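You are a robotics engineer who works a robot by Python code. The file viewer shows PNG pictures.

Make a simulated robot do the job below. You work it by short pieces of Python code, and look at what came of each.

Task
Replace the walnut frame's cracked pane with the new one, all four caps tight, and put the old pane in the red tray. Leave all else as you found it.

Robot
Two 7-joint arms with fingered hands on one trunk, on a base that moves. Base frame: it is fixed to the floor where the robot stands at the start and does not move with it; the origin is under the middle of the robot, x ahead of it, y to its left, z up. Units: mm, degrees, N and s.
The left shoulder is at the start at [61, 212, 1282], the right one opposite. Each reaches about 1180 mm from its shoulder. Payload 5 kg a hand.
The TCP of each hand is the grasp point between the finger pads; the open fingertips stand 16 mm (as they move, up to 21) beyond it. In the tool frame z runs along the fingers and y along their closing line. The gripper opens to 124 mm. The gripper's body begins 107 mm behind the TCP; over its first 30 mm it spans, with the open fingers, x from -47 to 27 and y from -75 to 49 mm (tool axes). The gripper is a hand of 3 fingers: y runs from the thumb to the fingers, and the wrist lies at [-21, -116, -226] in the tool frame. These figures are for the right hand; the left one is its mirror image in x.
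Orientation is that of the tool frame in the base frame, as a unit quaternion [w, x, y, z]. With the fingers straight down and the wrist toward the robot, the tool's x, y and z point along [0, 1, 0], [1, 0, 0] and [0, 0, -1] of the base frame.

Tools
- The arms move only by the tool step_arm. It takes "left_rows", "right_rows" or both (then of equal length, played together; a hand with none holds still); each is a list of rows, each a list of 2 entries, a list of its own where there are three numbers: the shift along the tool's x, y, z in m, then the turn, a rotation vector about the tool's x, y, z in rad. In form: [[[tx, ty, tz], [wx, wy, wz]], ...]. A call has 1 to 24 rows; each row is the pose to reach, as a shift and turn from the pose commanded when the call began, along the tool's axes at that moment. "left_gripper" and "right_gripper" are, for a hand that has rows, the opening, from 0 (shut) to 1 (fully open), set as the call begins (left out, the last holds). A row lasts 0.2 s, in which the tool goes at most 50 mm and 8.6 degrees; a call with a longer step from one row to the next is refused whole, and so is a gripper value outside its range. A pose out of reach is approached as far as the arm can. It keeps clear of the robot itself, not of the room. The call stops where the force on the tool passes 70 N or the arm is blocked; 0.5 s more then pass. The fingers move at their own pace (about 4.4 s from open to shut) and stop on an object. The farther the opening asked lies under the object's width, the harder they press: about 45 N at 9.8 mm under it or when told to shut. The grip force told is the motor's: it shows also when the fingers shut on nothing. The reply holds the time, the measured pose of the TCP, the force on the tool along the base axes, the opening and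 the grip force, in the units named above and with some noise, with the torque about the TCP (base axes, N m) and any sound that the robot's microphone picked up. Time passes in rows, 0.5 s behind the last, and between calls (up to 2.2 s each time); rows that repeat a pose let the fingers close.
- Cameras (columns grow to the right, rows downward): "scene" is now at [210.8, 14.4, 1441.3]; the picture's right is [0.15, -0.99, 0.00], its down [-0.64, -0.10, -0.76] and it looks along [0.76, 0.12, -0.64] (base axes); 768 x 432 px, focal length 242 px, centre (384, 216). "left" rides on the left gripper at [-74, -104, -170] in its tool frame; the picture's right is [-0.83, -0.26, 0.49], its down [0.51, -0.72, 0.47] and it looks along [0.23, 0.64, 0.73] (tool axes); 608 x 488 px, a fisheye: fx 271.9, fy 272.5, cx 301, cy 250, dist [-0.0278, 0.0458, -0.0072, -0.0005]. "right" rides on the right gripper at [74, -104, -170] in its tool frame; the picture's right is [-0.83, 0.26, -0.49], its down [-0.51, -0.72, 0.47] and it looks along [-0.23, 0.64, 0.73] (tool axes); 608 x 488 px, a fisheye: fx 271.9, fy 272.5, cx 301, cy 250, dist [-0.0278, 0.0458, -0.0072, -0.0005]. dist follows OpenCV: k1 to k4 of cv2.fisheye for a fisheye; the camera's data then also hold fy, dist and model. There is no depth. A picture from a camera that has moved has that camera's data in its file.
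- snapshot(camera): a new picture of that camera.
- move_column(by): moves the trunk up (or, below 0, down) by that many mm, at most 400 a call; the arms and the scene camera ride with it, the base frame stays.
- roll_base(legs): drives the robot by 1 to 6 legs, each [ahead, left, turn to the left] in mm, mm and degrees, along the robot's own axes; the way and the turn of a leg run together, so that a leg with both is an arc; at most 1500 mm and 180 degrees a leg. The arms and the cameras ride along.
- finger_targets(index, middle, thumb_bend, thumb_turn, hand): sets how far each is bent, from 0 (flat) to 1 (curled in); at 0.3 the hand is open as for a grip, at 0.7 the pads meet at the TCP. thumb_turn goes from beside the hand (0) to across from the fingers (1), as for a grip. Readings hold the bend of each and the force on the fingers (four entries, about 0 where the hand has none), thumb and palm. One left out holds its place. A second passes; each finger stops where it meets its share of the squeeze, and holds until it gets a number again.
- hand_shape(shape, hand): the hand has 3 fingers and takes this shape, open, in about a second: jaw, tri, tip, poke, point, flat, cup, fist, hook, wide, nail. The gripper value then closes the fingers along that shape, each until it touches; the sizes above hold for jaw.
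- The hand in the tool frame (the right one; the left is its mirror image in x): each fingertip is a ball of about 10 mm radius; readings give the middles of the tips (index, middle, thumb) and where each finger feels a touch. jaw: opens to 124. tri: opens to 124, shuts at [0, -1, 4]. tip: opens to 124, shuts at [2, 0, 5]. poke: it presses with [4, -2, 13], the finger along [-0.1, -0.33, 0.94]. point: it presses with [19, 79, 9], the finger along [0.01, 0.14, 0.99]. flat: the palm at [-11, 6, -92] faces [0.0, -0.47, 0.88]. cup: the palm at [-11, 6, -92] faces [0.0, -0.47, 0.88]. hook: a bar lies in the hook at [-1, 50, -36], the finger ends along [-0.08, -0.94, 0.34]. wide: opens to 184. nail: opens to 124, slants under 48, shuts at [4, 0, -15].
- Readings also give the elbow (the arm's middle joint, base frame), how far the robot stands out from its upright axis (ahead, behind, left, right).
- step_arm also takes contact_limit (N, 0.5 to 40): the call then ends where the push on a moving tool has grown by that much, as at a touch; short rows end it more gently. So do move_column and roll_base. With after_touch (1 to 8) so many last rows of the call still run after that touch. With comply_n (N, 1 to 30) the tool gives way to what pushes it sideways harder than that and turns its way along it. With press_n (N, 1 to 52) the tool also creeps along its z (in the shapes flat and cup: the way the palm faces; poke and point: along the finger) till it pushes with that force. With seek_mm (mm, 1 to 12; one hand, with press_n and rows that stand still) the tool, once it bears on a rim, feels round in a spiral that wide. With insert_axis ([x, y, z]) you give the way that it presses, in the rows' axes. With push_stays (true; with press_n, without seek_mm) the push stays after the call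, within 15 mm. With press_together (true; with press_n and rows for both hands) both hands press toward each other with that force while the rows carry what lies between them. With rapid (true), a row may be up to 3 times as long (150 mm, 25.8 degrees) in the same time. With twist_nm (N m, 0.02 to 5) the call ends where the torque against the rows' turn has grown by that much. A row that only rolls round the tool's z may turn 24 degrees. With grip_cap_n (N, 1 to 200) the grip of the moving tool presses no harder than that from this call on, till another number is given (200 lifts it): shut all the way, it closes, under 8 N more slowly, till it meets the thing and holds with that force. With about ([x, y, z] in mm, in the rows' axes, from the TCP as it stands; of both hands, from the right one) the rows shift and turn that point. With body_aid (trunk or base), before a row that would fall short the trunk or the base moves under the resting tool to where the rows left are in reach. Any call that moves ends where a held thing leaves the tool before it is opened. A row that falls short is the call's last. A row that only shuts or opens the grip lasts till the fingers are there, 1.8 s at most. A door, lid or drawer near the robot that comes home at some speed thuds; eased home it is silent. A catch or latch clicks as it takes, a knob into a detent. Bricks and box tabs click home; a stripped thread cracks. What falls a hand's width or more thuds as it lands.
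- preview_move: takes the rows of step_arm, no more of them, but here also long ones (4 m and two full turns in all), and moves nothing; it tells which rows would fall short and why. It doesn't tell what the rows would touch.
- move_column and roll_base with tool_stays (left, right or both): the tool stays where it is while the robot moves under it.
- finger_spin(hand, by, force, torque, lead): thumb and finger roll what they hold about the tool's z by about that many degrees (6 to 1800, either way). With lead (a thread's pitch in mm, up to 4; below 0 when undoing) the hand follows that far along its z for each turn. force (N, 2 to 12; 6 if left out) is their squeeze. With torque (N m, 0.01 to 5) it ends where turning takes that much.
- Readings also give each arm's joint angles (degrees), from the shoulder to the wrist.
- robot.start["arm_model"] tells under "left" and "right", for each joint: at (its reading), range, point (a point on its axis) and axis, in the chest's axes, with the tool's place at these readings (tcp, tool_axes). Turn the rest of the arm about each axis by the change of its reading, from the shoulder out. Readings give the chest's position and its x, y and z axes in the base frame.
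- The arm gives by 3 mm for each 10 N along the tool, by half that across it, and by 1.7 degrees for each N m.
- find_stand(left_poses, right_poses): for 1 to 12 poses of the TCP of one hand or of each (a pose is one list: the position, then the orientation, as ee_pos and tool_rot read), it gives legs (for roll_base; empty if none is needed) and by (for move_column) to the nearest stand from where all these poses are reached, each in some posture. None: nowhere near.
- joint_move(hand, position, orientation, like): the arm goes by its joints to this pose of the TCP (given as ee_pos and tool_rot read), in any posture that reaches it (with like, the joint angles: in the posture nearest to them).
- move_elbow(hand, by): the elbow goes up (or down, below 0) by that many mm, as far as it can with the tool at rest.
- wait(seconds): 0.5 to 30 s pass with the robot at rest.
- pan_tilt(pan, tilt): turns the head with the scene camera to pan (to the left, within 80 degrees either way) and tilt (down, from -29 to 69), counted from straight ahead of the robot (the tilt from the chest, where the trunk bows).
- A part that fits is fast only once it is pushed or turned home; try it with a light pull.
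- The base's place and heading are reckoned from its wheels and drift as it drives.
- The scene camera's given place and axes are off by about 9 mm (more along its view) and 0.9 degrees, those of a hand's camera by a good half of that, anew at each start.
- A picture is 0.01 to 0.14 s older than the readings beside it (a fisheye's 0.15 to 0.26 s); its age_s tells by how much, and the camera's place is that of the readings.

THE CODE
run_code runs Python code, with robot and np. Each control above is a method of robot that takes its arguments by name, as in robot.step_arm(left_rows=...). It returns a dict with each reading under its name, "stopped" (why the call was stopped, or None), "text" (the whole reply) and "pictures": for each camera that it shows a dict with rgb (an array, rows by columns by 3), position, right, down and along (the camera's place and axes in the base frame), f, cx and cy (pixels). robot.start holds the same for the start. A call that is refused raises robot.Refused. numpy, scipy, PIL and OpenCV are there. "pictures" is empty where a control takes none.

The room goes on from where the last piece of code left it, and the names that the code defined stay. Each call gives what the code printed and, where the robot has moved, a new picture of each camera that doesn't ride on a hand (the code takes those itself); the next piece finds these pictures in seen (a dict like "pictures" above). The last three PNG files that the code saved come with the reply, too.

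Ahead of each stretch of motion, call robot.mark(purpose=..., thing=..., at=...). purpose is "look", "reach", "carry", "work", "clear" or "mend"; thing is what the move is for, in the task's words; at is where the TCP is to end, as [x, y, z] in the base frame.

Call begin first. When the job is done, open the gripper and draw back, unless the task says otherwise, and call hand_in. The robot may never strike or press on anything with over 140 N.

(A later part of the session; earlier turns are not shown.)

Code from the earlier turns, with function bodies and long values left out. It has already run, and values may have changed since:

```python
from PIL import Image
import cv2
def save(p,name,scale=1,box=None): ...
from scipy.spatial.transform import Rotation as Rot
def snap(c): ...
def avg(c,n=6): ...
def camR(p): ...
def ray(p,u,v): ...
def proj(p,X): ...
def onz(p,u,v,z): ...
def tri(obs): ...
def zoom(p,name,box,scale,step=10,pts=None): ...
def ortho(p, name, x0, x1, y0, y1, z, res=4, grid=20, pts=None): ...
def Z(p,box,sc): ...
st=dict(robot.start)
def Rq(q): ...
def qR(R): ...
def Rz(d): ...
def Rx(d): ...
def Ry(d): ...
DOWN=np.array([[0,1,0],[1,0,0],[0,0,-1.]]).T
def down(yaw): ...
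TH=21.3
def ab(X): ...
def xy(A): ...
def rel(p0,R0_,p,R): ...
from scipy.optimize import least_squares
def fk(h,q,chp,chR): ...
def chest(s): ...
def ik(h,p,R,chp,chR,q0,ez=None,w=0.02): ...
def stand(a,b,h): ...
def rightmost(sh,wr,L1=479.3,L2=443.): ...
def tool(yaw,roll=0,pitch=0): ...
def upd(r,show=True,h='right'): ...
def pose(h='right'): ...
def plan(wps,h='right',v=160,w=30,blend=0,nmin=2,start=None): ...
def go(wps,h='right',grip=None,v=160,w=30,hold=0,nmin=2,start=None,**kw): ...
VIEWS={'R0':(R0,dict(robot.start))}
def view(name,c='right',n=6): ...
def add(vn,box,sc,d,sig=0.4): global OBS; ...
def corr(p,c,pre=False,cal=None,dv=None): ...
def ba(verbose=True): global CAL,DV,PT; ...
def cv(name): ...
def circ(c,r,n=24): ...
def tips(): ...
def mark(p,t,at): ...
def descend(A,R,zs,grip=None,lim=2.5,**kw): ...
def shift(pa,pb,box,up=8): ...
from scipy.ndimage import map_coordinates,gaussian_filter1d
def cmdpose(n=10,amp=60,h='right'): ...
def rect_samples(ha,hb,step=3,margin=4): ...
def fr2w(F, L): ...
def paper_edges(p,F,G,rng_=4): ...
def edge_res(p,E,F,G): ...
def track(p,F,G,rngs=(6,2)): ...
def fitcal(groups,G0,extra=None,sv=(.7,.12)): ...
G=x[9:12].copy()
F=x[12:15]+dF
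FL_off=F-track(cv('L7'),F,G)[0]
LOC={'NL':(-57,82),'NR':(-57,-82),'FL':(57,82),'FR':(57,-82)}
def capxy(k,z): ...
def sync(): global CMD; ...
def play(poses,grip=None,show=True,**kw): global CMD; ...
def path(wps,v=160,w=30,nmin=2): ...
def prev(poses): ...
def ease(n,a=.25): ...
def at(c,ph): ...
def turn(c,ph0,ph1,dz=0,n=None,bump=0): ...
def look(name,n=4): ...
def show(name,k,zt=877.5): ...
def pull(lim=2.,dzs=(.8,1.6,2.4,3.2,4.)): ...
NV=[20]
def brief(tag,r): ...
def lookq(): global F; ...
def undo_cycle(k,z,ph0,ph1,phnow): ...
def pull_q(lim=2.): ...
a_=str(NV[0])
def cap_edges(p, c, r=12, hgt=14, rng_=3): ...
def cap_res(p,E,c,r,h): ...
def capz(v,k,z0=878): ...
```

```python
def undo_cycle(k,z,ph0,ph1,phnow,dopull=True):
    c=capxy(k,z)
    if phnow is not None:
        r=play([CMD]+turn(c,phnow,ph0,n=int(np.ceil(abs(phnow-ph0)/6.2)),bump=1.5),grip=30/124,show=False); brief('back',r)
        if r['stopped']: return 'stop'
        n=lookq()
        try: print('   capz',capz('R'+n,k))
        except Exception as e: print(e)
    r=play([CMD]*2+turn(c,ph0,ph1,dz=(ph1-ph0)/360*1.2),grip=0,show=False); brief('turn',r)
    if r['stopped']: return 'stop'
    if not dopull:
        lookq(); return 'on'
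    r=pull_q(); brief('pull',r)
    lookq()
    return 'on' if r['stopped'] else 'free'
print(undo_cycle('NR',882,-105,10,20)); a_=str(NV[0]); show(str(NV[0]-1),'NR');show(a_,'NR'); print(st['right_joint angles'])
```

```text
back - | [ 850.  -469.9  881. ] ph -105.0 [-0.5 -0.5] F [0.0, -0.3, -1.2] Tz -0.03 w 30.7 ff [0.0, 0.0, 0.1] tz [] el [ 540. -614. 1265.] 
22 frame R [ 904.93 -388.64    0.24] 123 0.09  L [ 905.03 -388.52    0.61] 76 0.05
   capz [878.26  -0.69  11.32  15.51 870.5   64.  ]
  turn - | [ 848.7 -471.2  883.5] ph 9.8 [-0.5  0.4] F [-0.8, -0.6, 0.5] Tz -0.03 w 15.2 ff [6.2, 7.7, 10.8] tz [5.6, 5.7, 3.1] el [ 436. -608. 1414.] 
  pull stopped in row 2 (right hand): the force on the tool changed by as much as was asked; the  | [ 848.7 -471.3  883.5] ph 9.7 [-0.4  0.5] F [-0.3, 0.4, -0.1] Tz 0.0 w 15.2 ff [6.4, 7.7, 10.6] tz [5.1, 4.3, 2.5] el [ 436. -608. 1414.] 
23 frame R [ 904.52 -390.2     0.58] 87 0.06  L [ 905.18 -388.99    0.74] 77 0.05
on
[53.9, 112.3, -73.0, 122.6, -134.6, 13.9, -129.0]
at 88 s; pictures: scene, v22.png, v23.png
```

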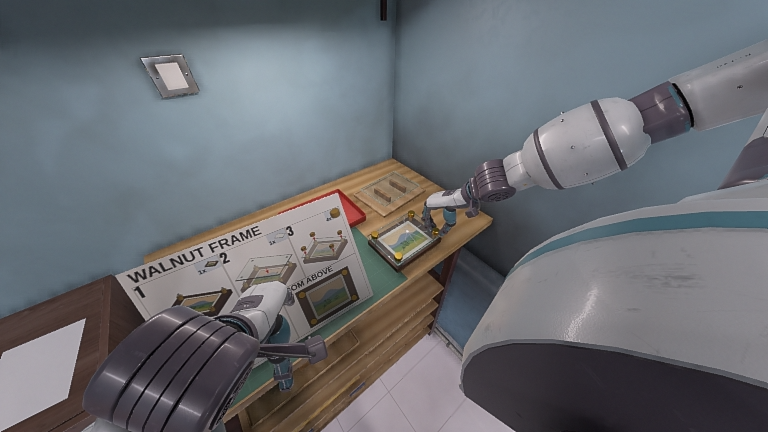

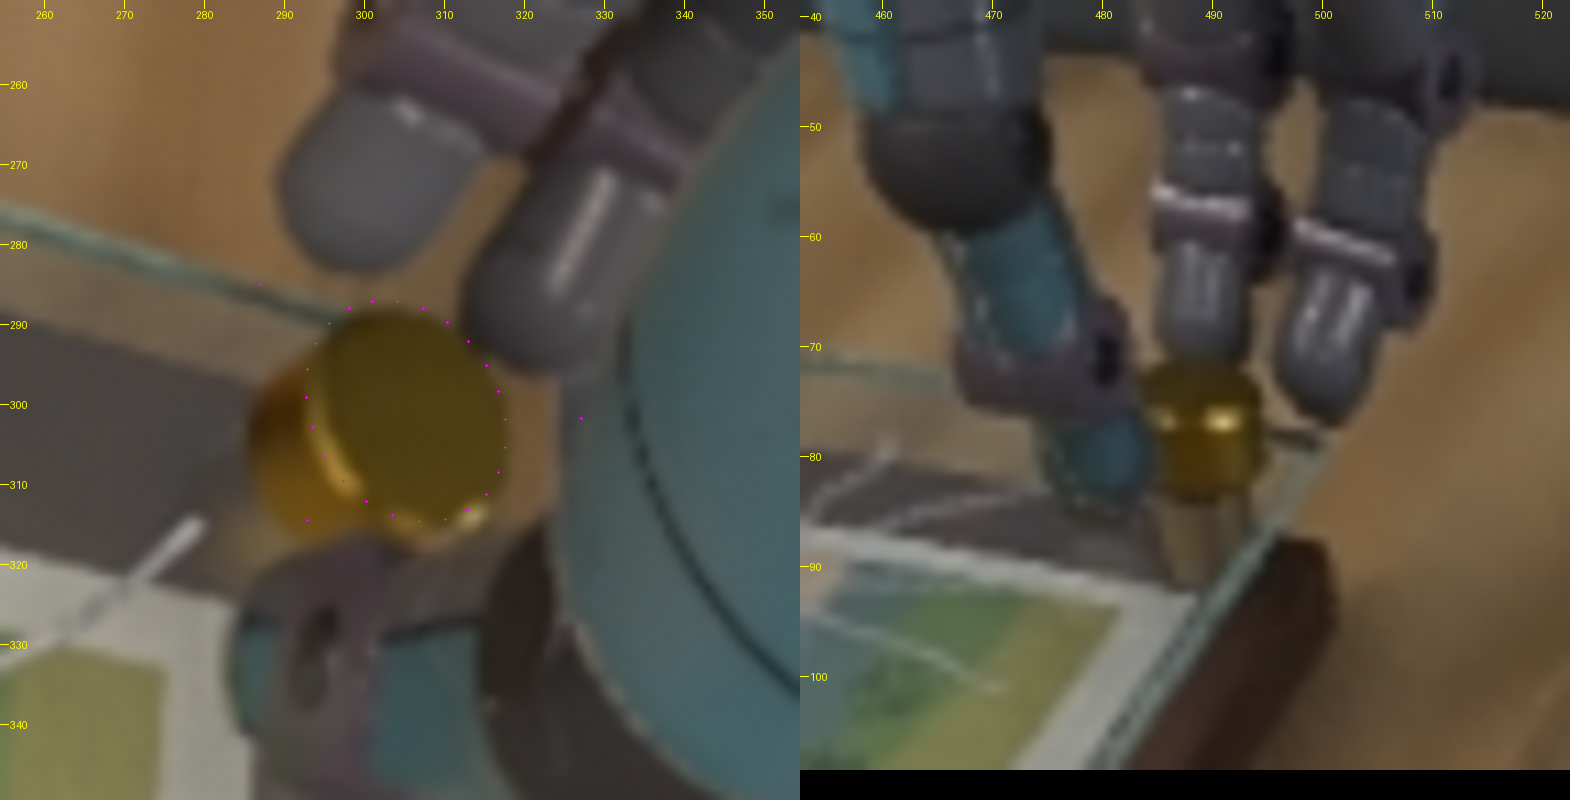

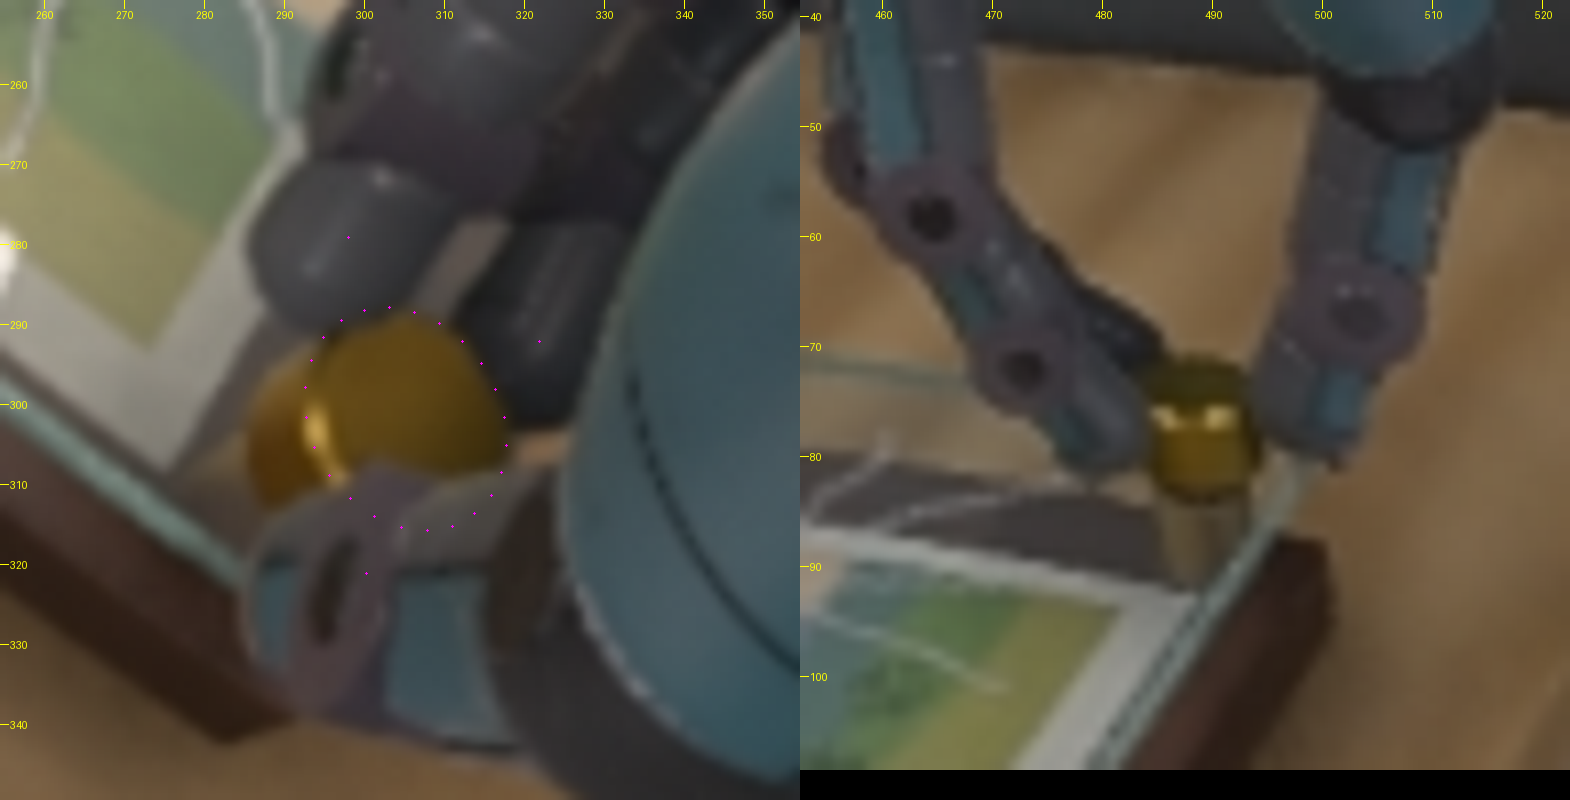

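```python
z=882.0
for i in range(4):
    z+=0.3
    res=undo_cycle('NR',z,-105,10,10); print(i,res)
    if res!='on': break
show(str(NV[0]-1),'NR');show(str(NV[0]),'NR')
```

```text
back - | [ 850.1 -470.9  882.6] ph -105.2 [0.  0.3] F [0.0, 0.2, 0.3] Tz 0.03 w 30.0 ff [0.0, 0.1, 0.0] tz [] el [ 536. -616. 1268.] 
24 frame R [ 905.24 -390.49   -0.03] 130 0.09  L [ 905.09 -389.5     0.77] 76 0.04
   capz [878.37   0.04  11.7   14.4  871.17  58.  ]
  turn - | [ 848.5 -472.4  882.8] ph 9.8 [0.6 0.1] F [-0.2, -0.8, 0.4] Tz -0.04 w 15.8 ff [5.8, 7.2, 11.3] tz [5.5, 5.2, 3.0] el [ 430. -605. 1419.] 
  pull stopped in row 2 (right hand): the force on the tool changed by as much as was asked; the  | [ 848.3 -472.3  882.9] ph 9.6 [0.7 0.1] F [-0.6, -0.2, -0.3] Tz 0.01 w 15.8 ff [6.0, 7.0, 11.0] tz [5.4, 4.9, 2.4] el [ 436. -609. 1418.] 
25 frame R [ 904.13 -390.51    0.62] 84 0.08  L [ 905.3  -388.97    0.75] 76 0.05
0 on
  back - | [ 849.5 -469.4  883.4] ph -105.0 [-0.1  0. ] F [-0.3, -0.7, 0.1] Tz 0.0 w 29.8 ff [0.0, 0.1, 0.0] tz [] el [ 539. -615. 1268.] 
26 frame R [ 904.93 -389.12    0.71] 125 0.13  L [ 905.23 -389.53    0.84] 78 0.05
   capz [878.44  -0.31  11.43  15.13 870.87  61.  ]
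  turn - | [ 848.4 -471.4  882. ] ph 10.0 [-0.1  0.5] F [-0.4, -0.4, 0.5] Tz -0.01 w 15.7 ff [4.5, 4.3, 7.4] tz [5.1, 4.2, 2.4] el [ 433. -607. 1415.] 
  pull stopped in row 2 (right hand): the force on the tool changed by as much as was asked; the  | [ 848.4 -471.6  882.1] ph 10.0 [0.  0.4] F [-1.0, 0.7, 0.3] Tz -0.02 w 15.6 ff [4.6, 4.1, 7.4] tz [4.9, 5.3, 3.1] el [ 434. -608. 1415.] 
27 frame R [ 904.86 -389.65    0.77] 86 0.03  L [ 905.33 -389.07    0.84] 77 0.06
1 on
  back - | [ 850.7 -471.7  882.9] ph -104.8 [-0.3  0. ] F [-0.2, 0.2, -0.5] Tz -0.01 w 29.8 ff [0.0, 0.1, 0.0] tz [] el [ 537. -619. 1263.] 
28 frame R [ 904.82 -388.57    0.35] 123 0.1  L [ 905.57 -389.33    0.8 ] 78 0.05
   capz [878.74  -0.83  11.33  15.46 871.01  60.  ]
  turn - | [ 849.2 -471.5  882.4] ph 10.0 [-0.2  0.1] F [-1.1, -1.4, 0.1] Tz 0.01 w 15.8 ff [7.3, 6.0, 11.5] tz [5.2, 3.9, 2.8] el [ 433. -607. 1413.] 
  pull stopped in row 3 (right hand): the force on the tool changed by as much as was asked; the  | [ 849.1 -472.7  882.4] ph 10.0 [-0.1  0.1] F [1.3, -0.6, -0.1] Tz 0.01 w 15.5 ff [8.7, 9.0, 11.4] tz [5.0, 4.2, 2.1] el [ 428. -610. 1415.] 
29 frame R [ 906.19 -390.53    1.  ] 88 0.05  L [ 906.02 -389.54    1.08] 78 0.05
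2 on
  back - | [ 851.1 -471.6  882.8] ph -105.0 [0.3 0.1] F [-0.1, 0.7, 0.3] Tz -0.01 w 31.3 ff [0.0, 0.1, 0.1] tz [] el [ 537. -615. 1266.] 
30 frame R [ 906.34 -391.54    0.68] 126 0.09  L [ 905.89 -389.64    1.06] 79 0.05
   capz [879.8   -0.13  11.39  15.54 872.04  65.  ]
  turn - | [ 849.8 -473.4  883.1] ph 10.1 [-0.2 -0.4] F [-0.8, -1.8, 0.0] Tz -0.02 w 18.2 ff [4.1, 7.6, 10.5] tz [4.6, 5.2, 2.1] el [ 427. -608. 1408.] 
  pull stopped in row 4 (right hand): the force on the tool changed by as much as was asked; the  | [ 849.7 -473.4  883.2] ph 10.0 [-0.1 -0.3] F [-0.5, -1.6, -0.2] Tz -0.05 w 18.2 ff [4.7, 7.4, 10.2] tz [3.9, 4.9, 2.7] el [ 426. -610. 1412.] 
31 frame R [ 905.5  -389.55    1.37] 88 0.09  L [ 906.45 -389.77    1.6 ] 77 0.05
3 on
at 137 s; pictures: scene, v30.png, v31.png
```

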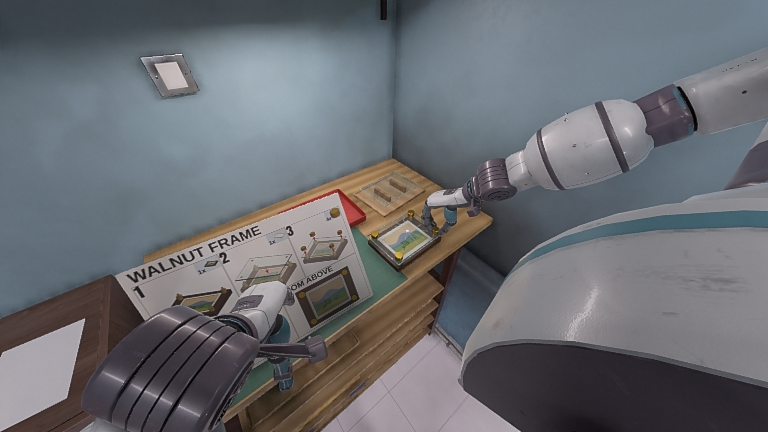

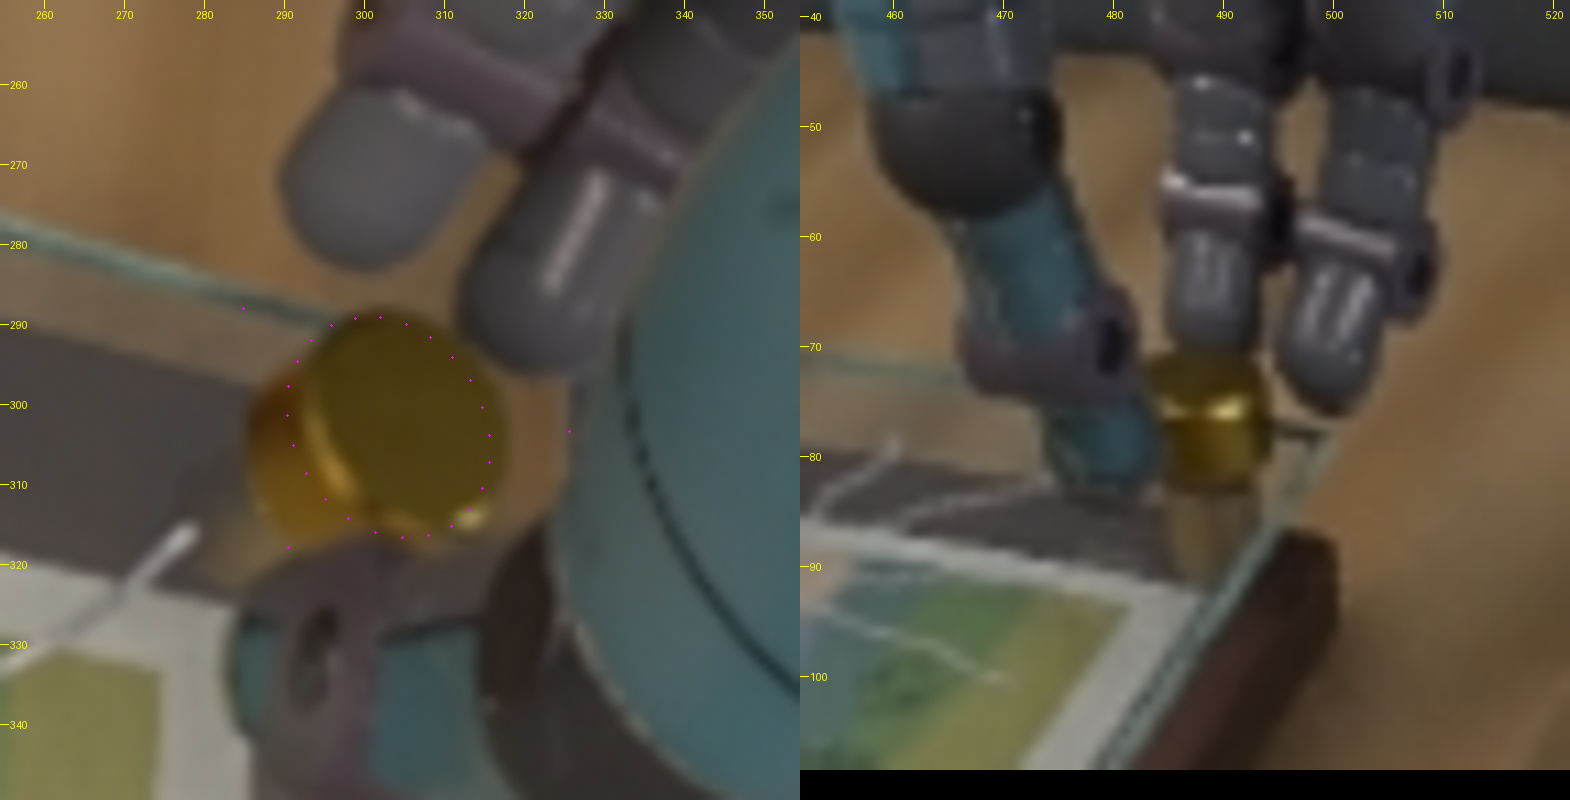

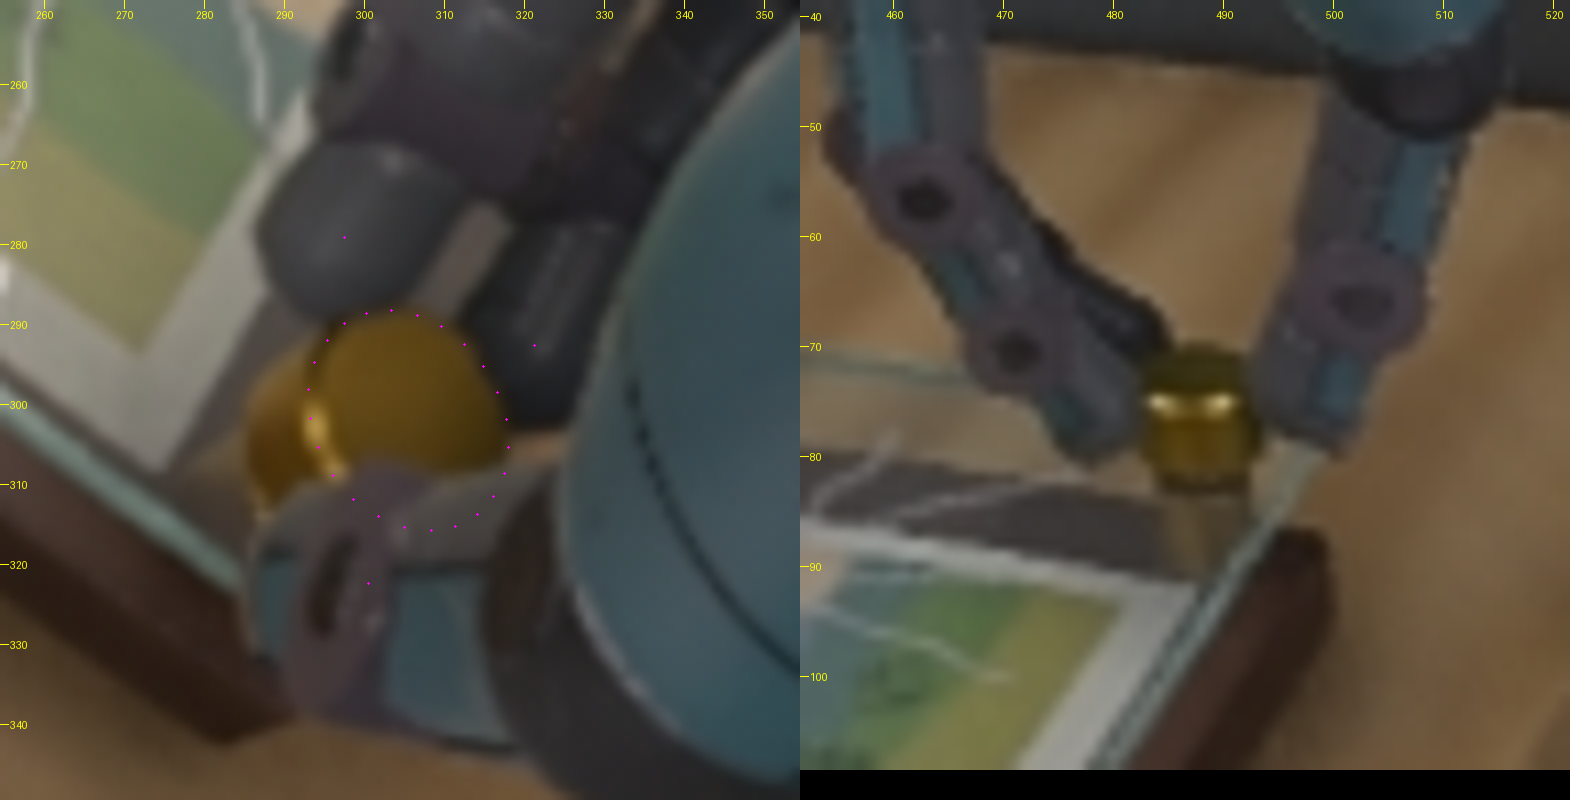

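```python
for i in range(3):
    z+=0.3
    res=undo_cycle('NR',z,-110,12,10 if i==0 else 12); print(i,res)
    if res!='on': break
show(str(NV[0]-1),'NR');show(str(NV[0]),'NR')
```

```text
back - | [ 852.2 -471.3  883.3] ph -109.5 [-0.3  0.1] F [-0.4, -0.2, 0.4] Tz 0.0 w 30.9 ff [0.0, 0.1, 0.1] tz [] el [ 546. -614. 1260.] 
32 frame R [ 906.43 -390.09    1.54] 119 0.13  L [ 906.45 -389.91    1.58] 77 0.05
   capz [879.73  -0.32  11.36  15.11 872.18  60.  ]
  turn - | [ 851.6 -473.2  882.9] ph 12.8 [0.1 0.2] F [-2.5, -3.7, -0.3] Tz -0.05 w 17.5 ff [3.9, 7.4, 12.1] tz [4.1, 3.9, 3.2] el [ 438. -609. 1418.] 
  pull stopped in row 2 (right hand): the force on the tool changed by as much as was asked; the  | [ 851.3 -473.3  883. ] ph 12.7 [0.2 0.3] F [-1.1, -1.5, -0.4] Tz -0.05 w 16.8 ff [4.2, 7.8, 10.9] tz [5.8, 3.8, 3.3] el [ 438. -609. 1418.] 
33 frame R [ 905.21 -390.96    1.41] 86 0.06  L [ 906.53 -389.68    1.56] 77 0.03
0 on
  back - | [ 853.2 -472.5  882.5] ph -109.9 [ 0.2 -0. ] F [-0.2, 0.1, 0.2] Tz 0.02 w 31.5 ff [0.1, 0.0, 0.0] tz [] el [ 542. -611. 1262.] 
34 frame R [ 908.88 -391.99    0.97] 118 0.16  L [ 906.64 -389.76    1.59] 78 0.05
   capz [879.58  -0.37  11.42  15.17 871.99  59.  ]
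  turn - | [ 849.7 -473.6  884.4] ph 11.9 [-0.3  0.1] F [-1.1, -0.7, 0.0] Tz -0.03 w 16.1 ff [4.3, 7.5, 11.2] tz [4.7, 4.3, 3.4] el [ 430. -609. 1408.] 
  pull stopped in row 3 (right hand): the force on the tool changed by as much as was asked; the  | [ 849.8 -473.9  884.5] ph 11.9 [-0.2  0.1] F [0.3, 0.2, 0.1] Tz -0.01 w 16.3 ff [4.6, 7.8, 10.7] tz [5.2, 4.9, 2.8] el [ 430. -609. 1408.] 
35 frame R [ 905.59 -389.01    1.61] 87 0.07  L [ 906.73 -389.72    1.77] 77 0.07
1 on
  back - | [ 852.8 -471.7  882.8] ph -109.8 [0.  0.1] F [0.8, 0.3, -0.2] Tz -0.03 w 29.4 ff [0.1, 0.0, 0.1] tz [] el [ 544. -612. 1266.] 
36 frame R [ 906.08 -390.37    1.6 ] 116 0.14  L [ 906.73 -390.19    1.64] 79 0.05
   capz [879.36  -0.62  11.4   15.39 871.66  63.  ]
  turn - | [ 851.8 -474.9  885. ] ph 12.2 [-0.2  0. ] F [-0.8, -1.6, -0.6] Tz -0.02 w 16.3 ff [4.9, 7.2, 11.4] tz [3.5, 5.6, 3.2] el [ 427. -612. 1406.] 
  pull stopped in row 2 (right hand): the force on the tool changed by as much as was asked; the  | [ 851.9 -475.1  885.1] ph 12.2 [-0.2  0. ] F [-0.5, 0.2, -0.2] Tz -0.02 w 16.1 ff [5.2, 7.5, 11.1] tz [4.8, 4.9, 3.5] el [ 427. -612. 1406.] 
37 frame R [ 907.42 -390.9     2.11] 85 0.05  L [ 907.56 -390.21    2.22] 77 0.06
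2 on
at 175 s; pictures: scene, v36.png, v37.png
```

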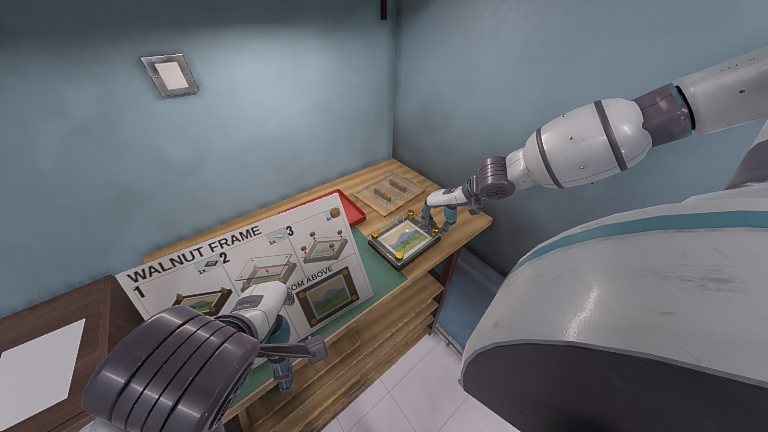

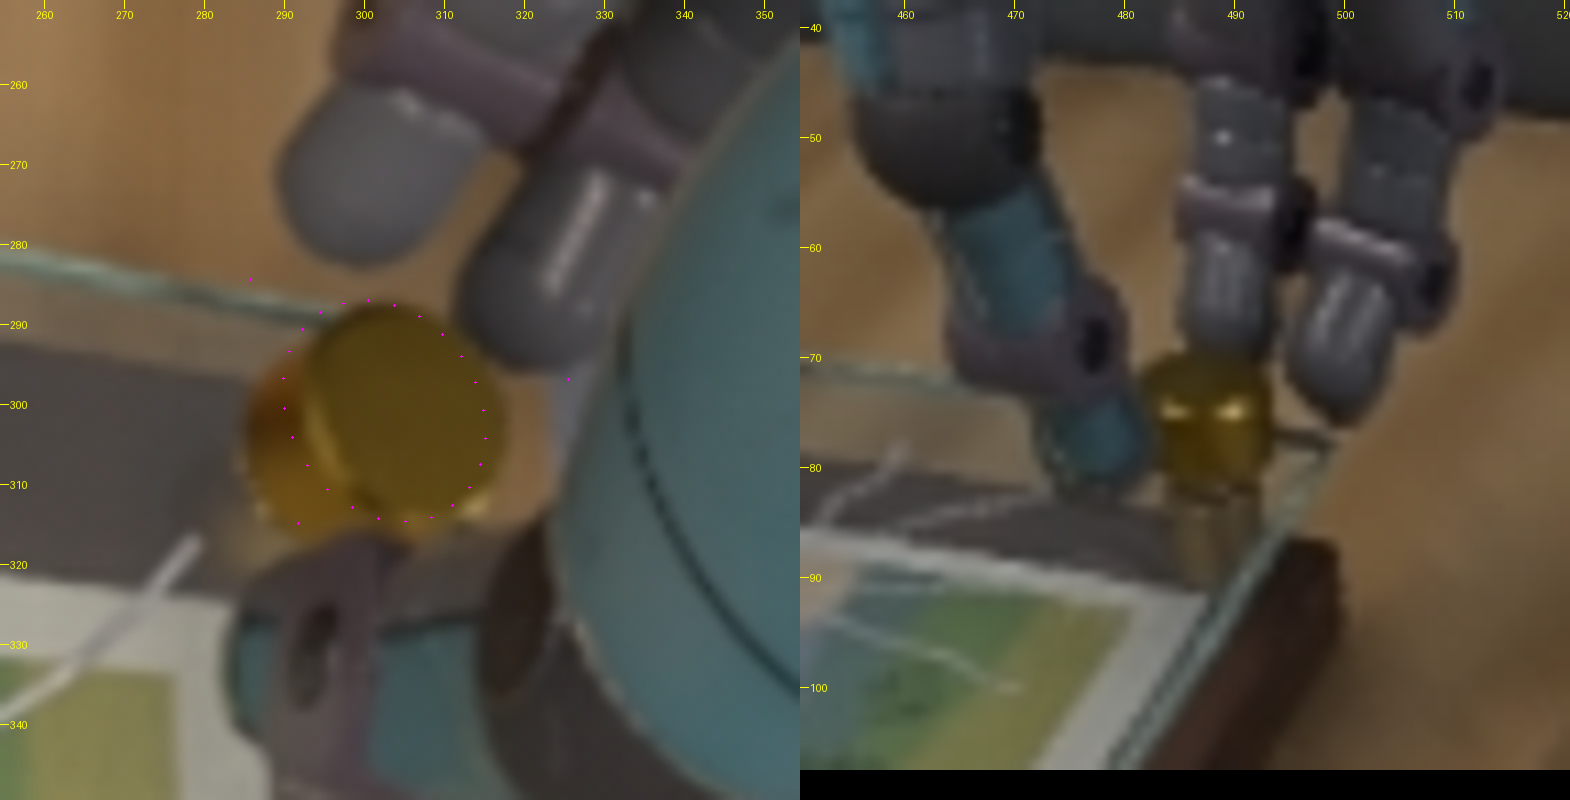

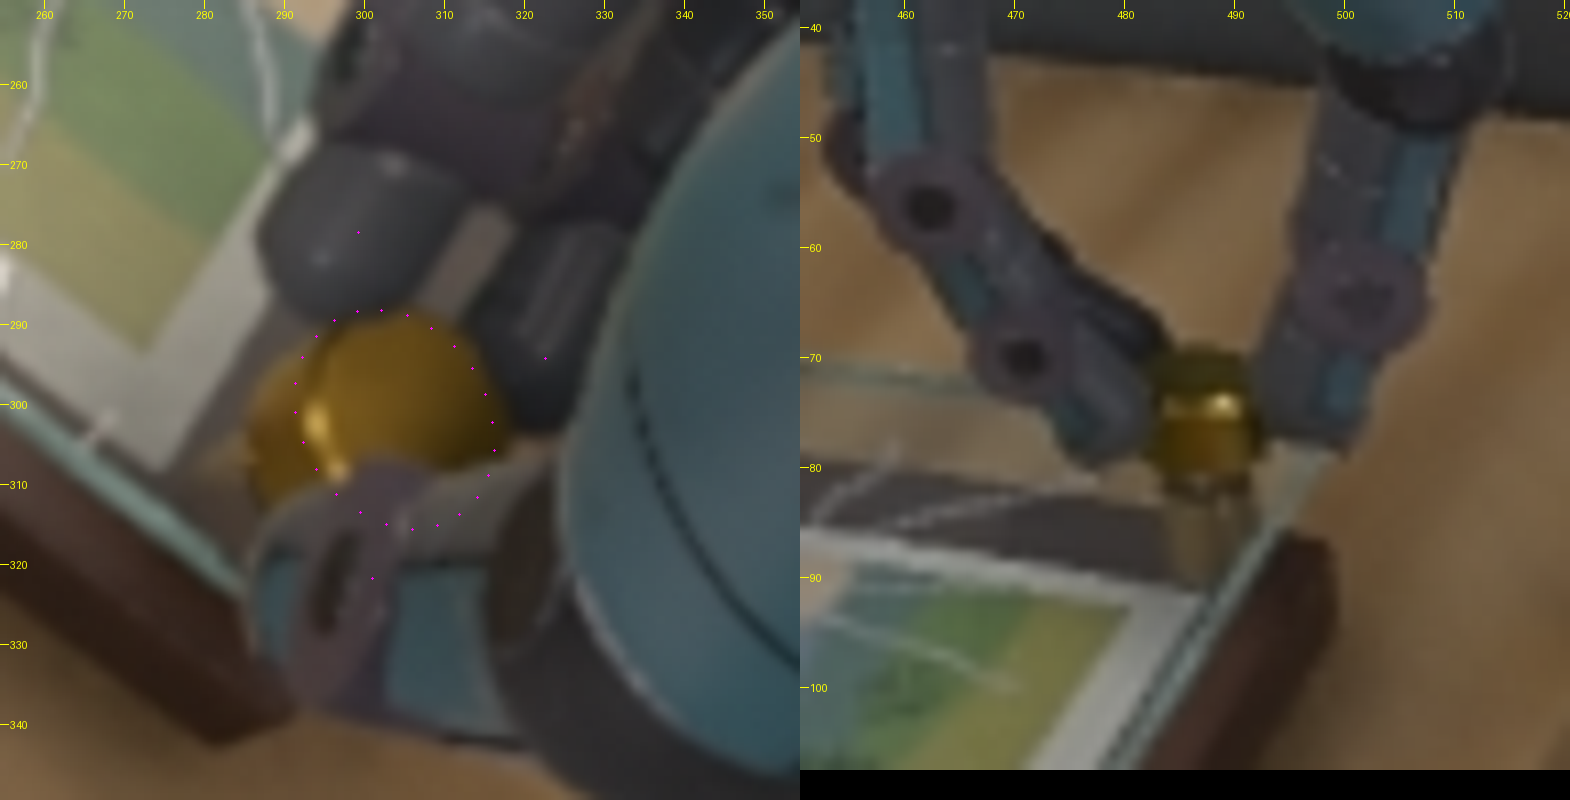

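```python
p,R=CMD
r=play([(p+[0,0,d],R) for d in (1,2,3,4,5,5,5)],contact_limit=6)
view('R38');view('L38','left'); show('38','NR')
print('cap',shift(VIEWS['L37'][0],VIEWS['L38'][0],(483,69,492,80)),'corner',shift(VIEWS['L37'][0],VIEWS['L38'][0],(488,86,504,105)))
```

```text
stopped: None | t 176.5 | ab [ 853.8 -473.7  887.9] ypr [33.5 -0.2  0. ] F [-0.5, -0.9, -4.9] T [-0.04, 0.03, -0.02] w 15.9 g 12.4 ff [4.7, 7.9, 0.0, 0.1, 10.6, 0.1]
   tips [[12.4, 17.3, 4.0], [-13.2, 16.3, 5.1], [-0.8, -18.1, 2.3]] q [56.8, 112.4, -74.3, 121.5, -121.4, 12.7, -144.3] elbow [ 428. -608. 1415.]
   extra {'left_mean force': [0.26, -0.05, 0.17], 'right_mean force': [-0.09, -0.52, -4.22], 'right_touch': [[6.4, 11.0, 4.3], [-7.5, 12.8, 5.0], [-0.5, -9.6, 3.1]], "right joints allow a turn about the tool's z of": [340.0, 0.0]}
cap (array([-0.75, -1.12]), 0.81) corner (array([-0.12, -1.25]), 0.988)
at 177 s; pictures: scene, v38.png
```

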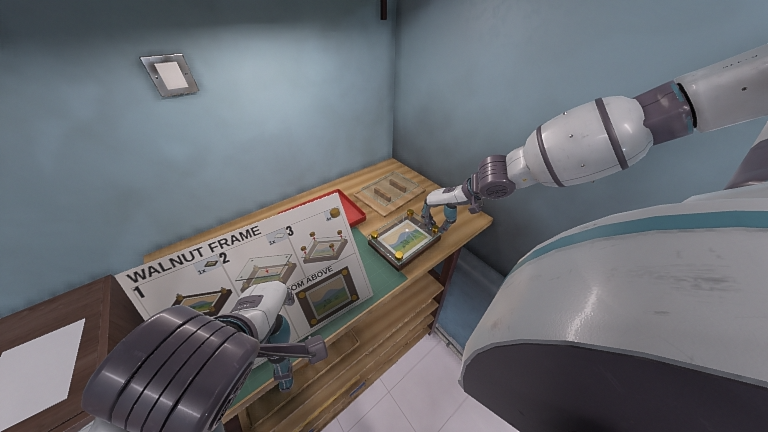

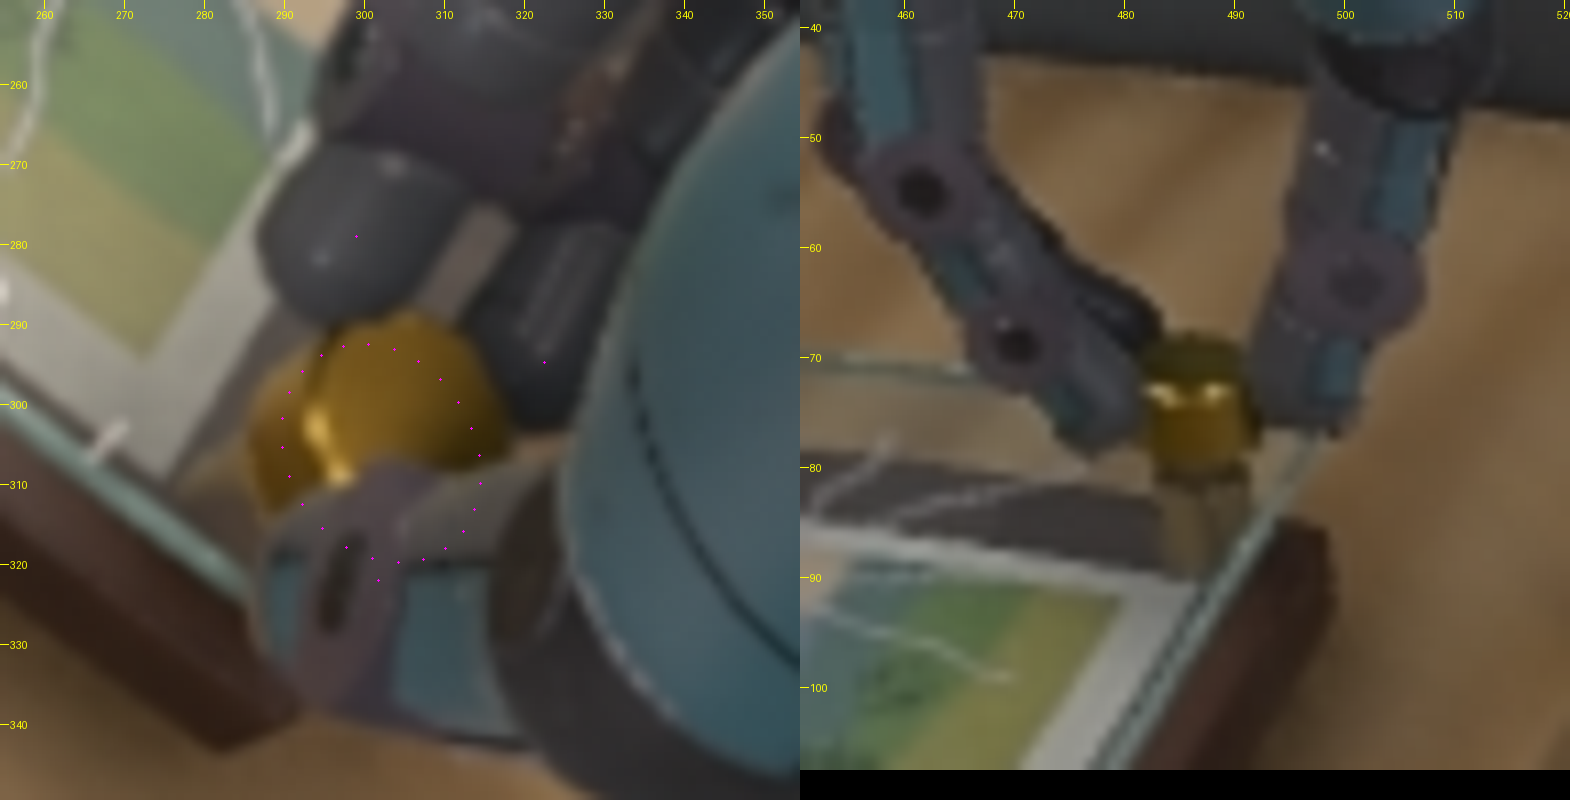

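```python
p,R=CMD
r=play([(p-[0,0,d],R) for d in (1,2.5,4,4.5)])
lookq()
def ecc(pa,pb,box):
    m=5; A=pa['rgb'][box[1]:box[3],box[0]:box[2]].astype(float); B=pb['rgb'].astype(float)
    yy,xx=np.mgrid[box[1]:box[3],box[0]:box[2]].astype(float); s0=shift(pa,pb,box)[0]
    Bc=[B[box[1]-10:box[3]+10,box[0]-10:box[2]+10,c] for c in range(3)]
    f=lambda x:np.concatenate([(map_coordinates(Bc[c],[yy+x[1]-box[1]+10,xx+x[0]-box[0]+10],order=3)*x[2]-A[...,c]).ravel() for c in range(3)])
    return least_squares(f,[*s0,1.],loss='cauchy',f_scale=3,diff_step=1e-3).x[:2]
ref=VIEWS['L22'][0]; tiles=[]
for n in [4,7,22,24,26,28,30,32,34,36]:
    p=VIEWS['L%d'%n][0]; a=ecc(ref,p,(490,86,504,100)); b=ecc(ref,p,(485,69,493,74))
    print(n,a,b,'rise mm',round((a[1]-b[1])*2.35,2))
    M=np.array([[10,0,-(476+a[0])*10],[0,10,-(64+a[1])*10]]); t=cv2.warpAffine(p['rgb'],M,(280,320),flags=cv2.INTER_CUBIC); t=np.clip(t*1.8,0,255).astype(np.uint8); t[::40,::3]=255; tiles.append(t)
Image.fromarray(np.vstack([np.hstack(tiles[:5]),np.hstack(tiles[5:])])).save('t.png')
```

```text
stopped: None | t 177.5 | ab [ 852.9 -475.4  884.8] ypr [33.4 -0.1  0.1] F [0.4, 0.2, -1.3] T [-0.04, 0.0, -0.02] w 15.9 g 11.7 ff [5.0, 8.0, 0.0, 0.0, 10.7, 0.0]
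   tips [[12.4, 17.3, 4.0], [-13.2, 16.3, 5.1], [-0.8, -18.1, 2.3]] q [57.2, 112.1, -74.9, 121.3, -122.2, 12.7, -143.9] elbow [ 430. -611. 1409.]
   extra {'right_touch': [[7.7, 10.6, 4.7], [-8.5, 11.4, 5.6], [-1.3, -9.9, 3.0]], "right joints allow a turn about the tool's z of": [340.0, 0.0]}
38 frame R [ 908.63 -389.98    2.3 ] 91 0.06  L [ 907.81 -390.77    2.39] 77 0.05
4 [0.63 0.29] [-2.5   2.91] rise mm -6.16
7 [0.71 0.54] [-6.49  7.51] rise mm -16.38
22 [0. 0.] [0. 0.] rise mm 0.0
24 [ 0.03 -0.15] [ 0.3  -0.29] rise mm 0.34
26 [-0.11 -0.13] [ 0.3  -0.49] rise mm 0.83
28 [-0.21 -0.15] [ 0.54 -0.76] rise mm 1.44
30 [-0.44 -0.41] [-0.2  -0.99] rise mm 1.37
32 [-0.91 -0.82] [-0.11 -1.41] rise mm 1.37
34 [-0.99 -0.85] [ 0.03 -1.72] rise mm 2.06
36 [-1.02 -0.92] [ 0.14 -1.9 ] rise mm 2.3
at 177 s; pictures: scene, t.png
```

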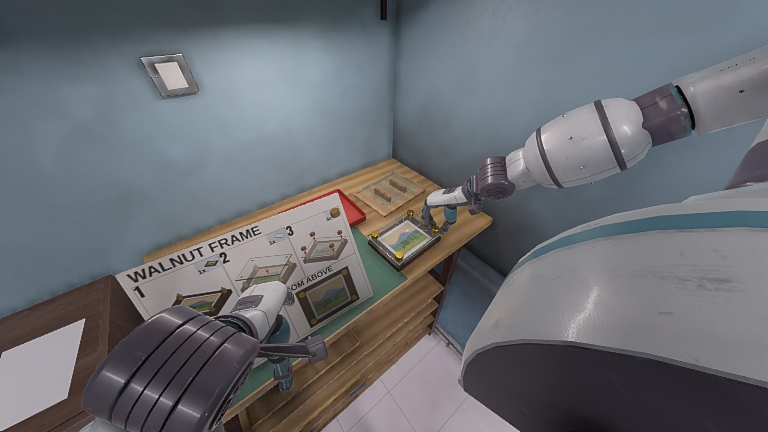

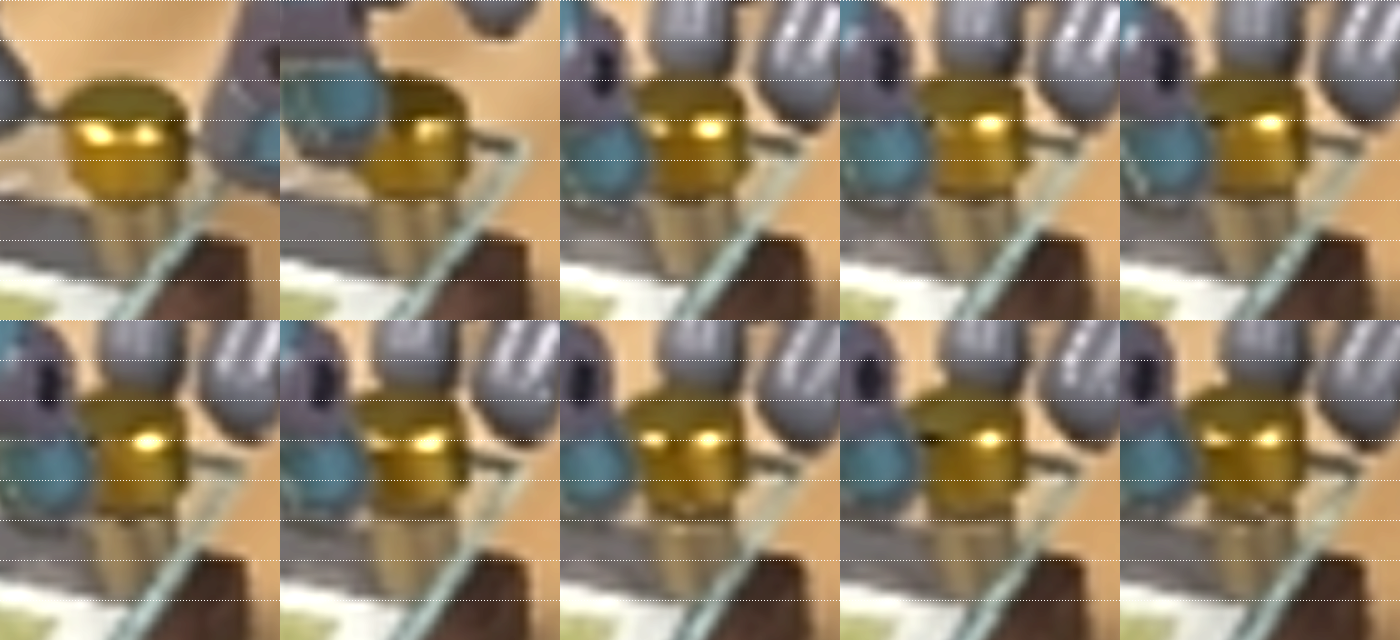

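```python
z=884.0
for i in range(4):
    z+=0.33
    res=undo_cycle('NR',z,-115,10,12 if i==0 else 10); print(i,res)
    if res!='on': break
show(str(NV[0]-1),'NR');show(str(NV[0]),'NR')
```

```text
back - | [ 855.9 -475.   884.7] ph -114.7 [ 0.  -0.1] F [-0.3, 0.5, 0.0] Tz 0.0 w 29.4 ff [0.0, 0.1, 0.0] tz [] el [ 550. -614. 1258.] 
39 frame R [ 906.3  -391.69    2.22] 113 0.07  L [ 907.7  -390.72    2.39] 79 0.01
   capz [880.73  -0.03  11.67  14.89 873.29  54.  ]
  turn - | [ 853.7 -474.3  884.9] ph 9.9 [-0.2  0.1] F [-3.3, 0.5, -0.2] Tz 0.03 w 15.5 ff [5.7, 4.6, 11.3] tz [5.4, 4.8, 3.1] el [ 420. -615. 1402.] 
  pull stopped in row 4 (right hand): the force on the tool changed by as much as was asked; the  | [ 852.6 -475.8  885.5] ph 9.9 [-0.2  0.1] F [0.7, -0.6, -0.5] Tz -0.03 w 13.1 ff [5.4, 7.1, 10.6] tz [4.5, 4.7, 4.2] el [ 420. -615. 1402.] 
40 frame R [ 906.99 -392.43    2.73] 93 0.06  L [ 908.17 -390.66    2.86] 77 0.03
0 on
  back - | [ 854.9 -473.7  884.7] ph -114.6 [-0.5 -0. ] F [-0.3, 0.2, -0.5] Tz -0.01 w 28.7 ff [0.1, 0.0, 0.0] tz [] el [ 551. -610. 1259.] 
41 frame R [ 908.12 -391.6     2.66] 114 0.17  L [ 908.28 -391.24    2.74] 77 0.03
   capz [880.75  -0.28  11.67  15.47 873.02  62.  ]
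  turn - | [ 854.3 -475.8  883.8] ph 10.4 [0.3 0.4] F [-1.5, 0.5, 0.2] Tz -0.01 w 14.6 ff [7.2, 6.0, 11.9] tz [5.1, 4.2, 2.9] el [ 423. -613. 1398.] 
  pull - | [ 854.8 -475.9  890.4] ph 10.4 [0.4 0.5] F [-0.4, -0.1, -1.1] Tz 0.01 w 14.6 ff [7.2, 6.9, 11.5] tz [4.8, 5.0, 3.5] el [ 420. -611. 1403.] 
42 frame R [ 908.36 -390.87    2.71] 104 0.08  L [ 908.44 -390.86    2.91] 78 0.07
1 free
at 203 s; pictures: scene, v41.png, v42.png
```

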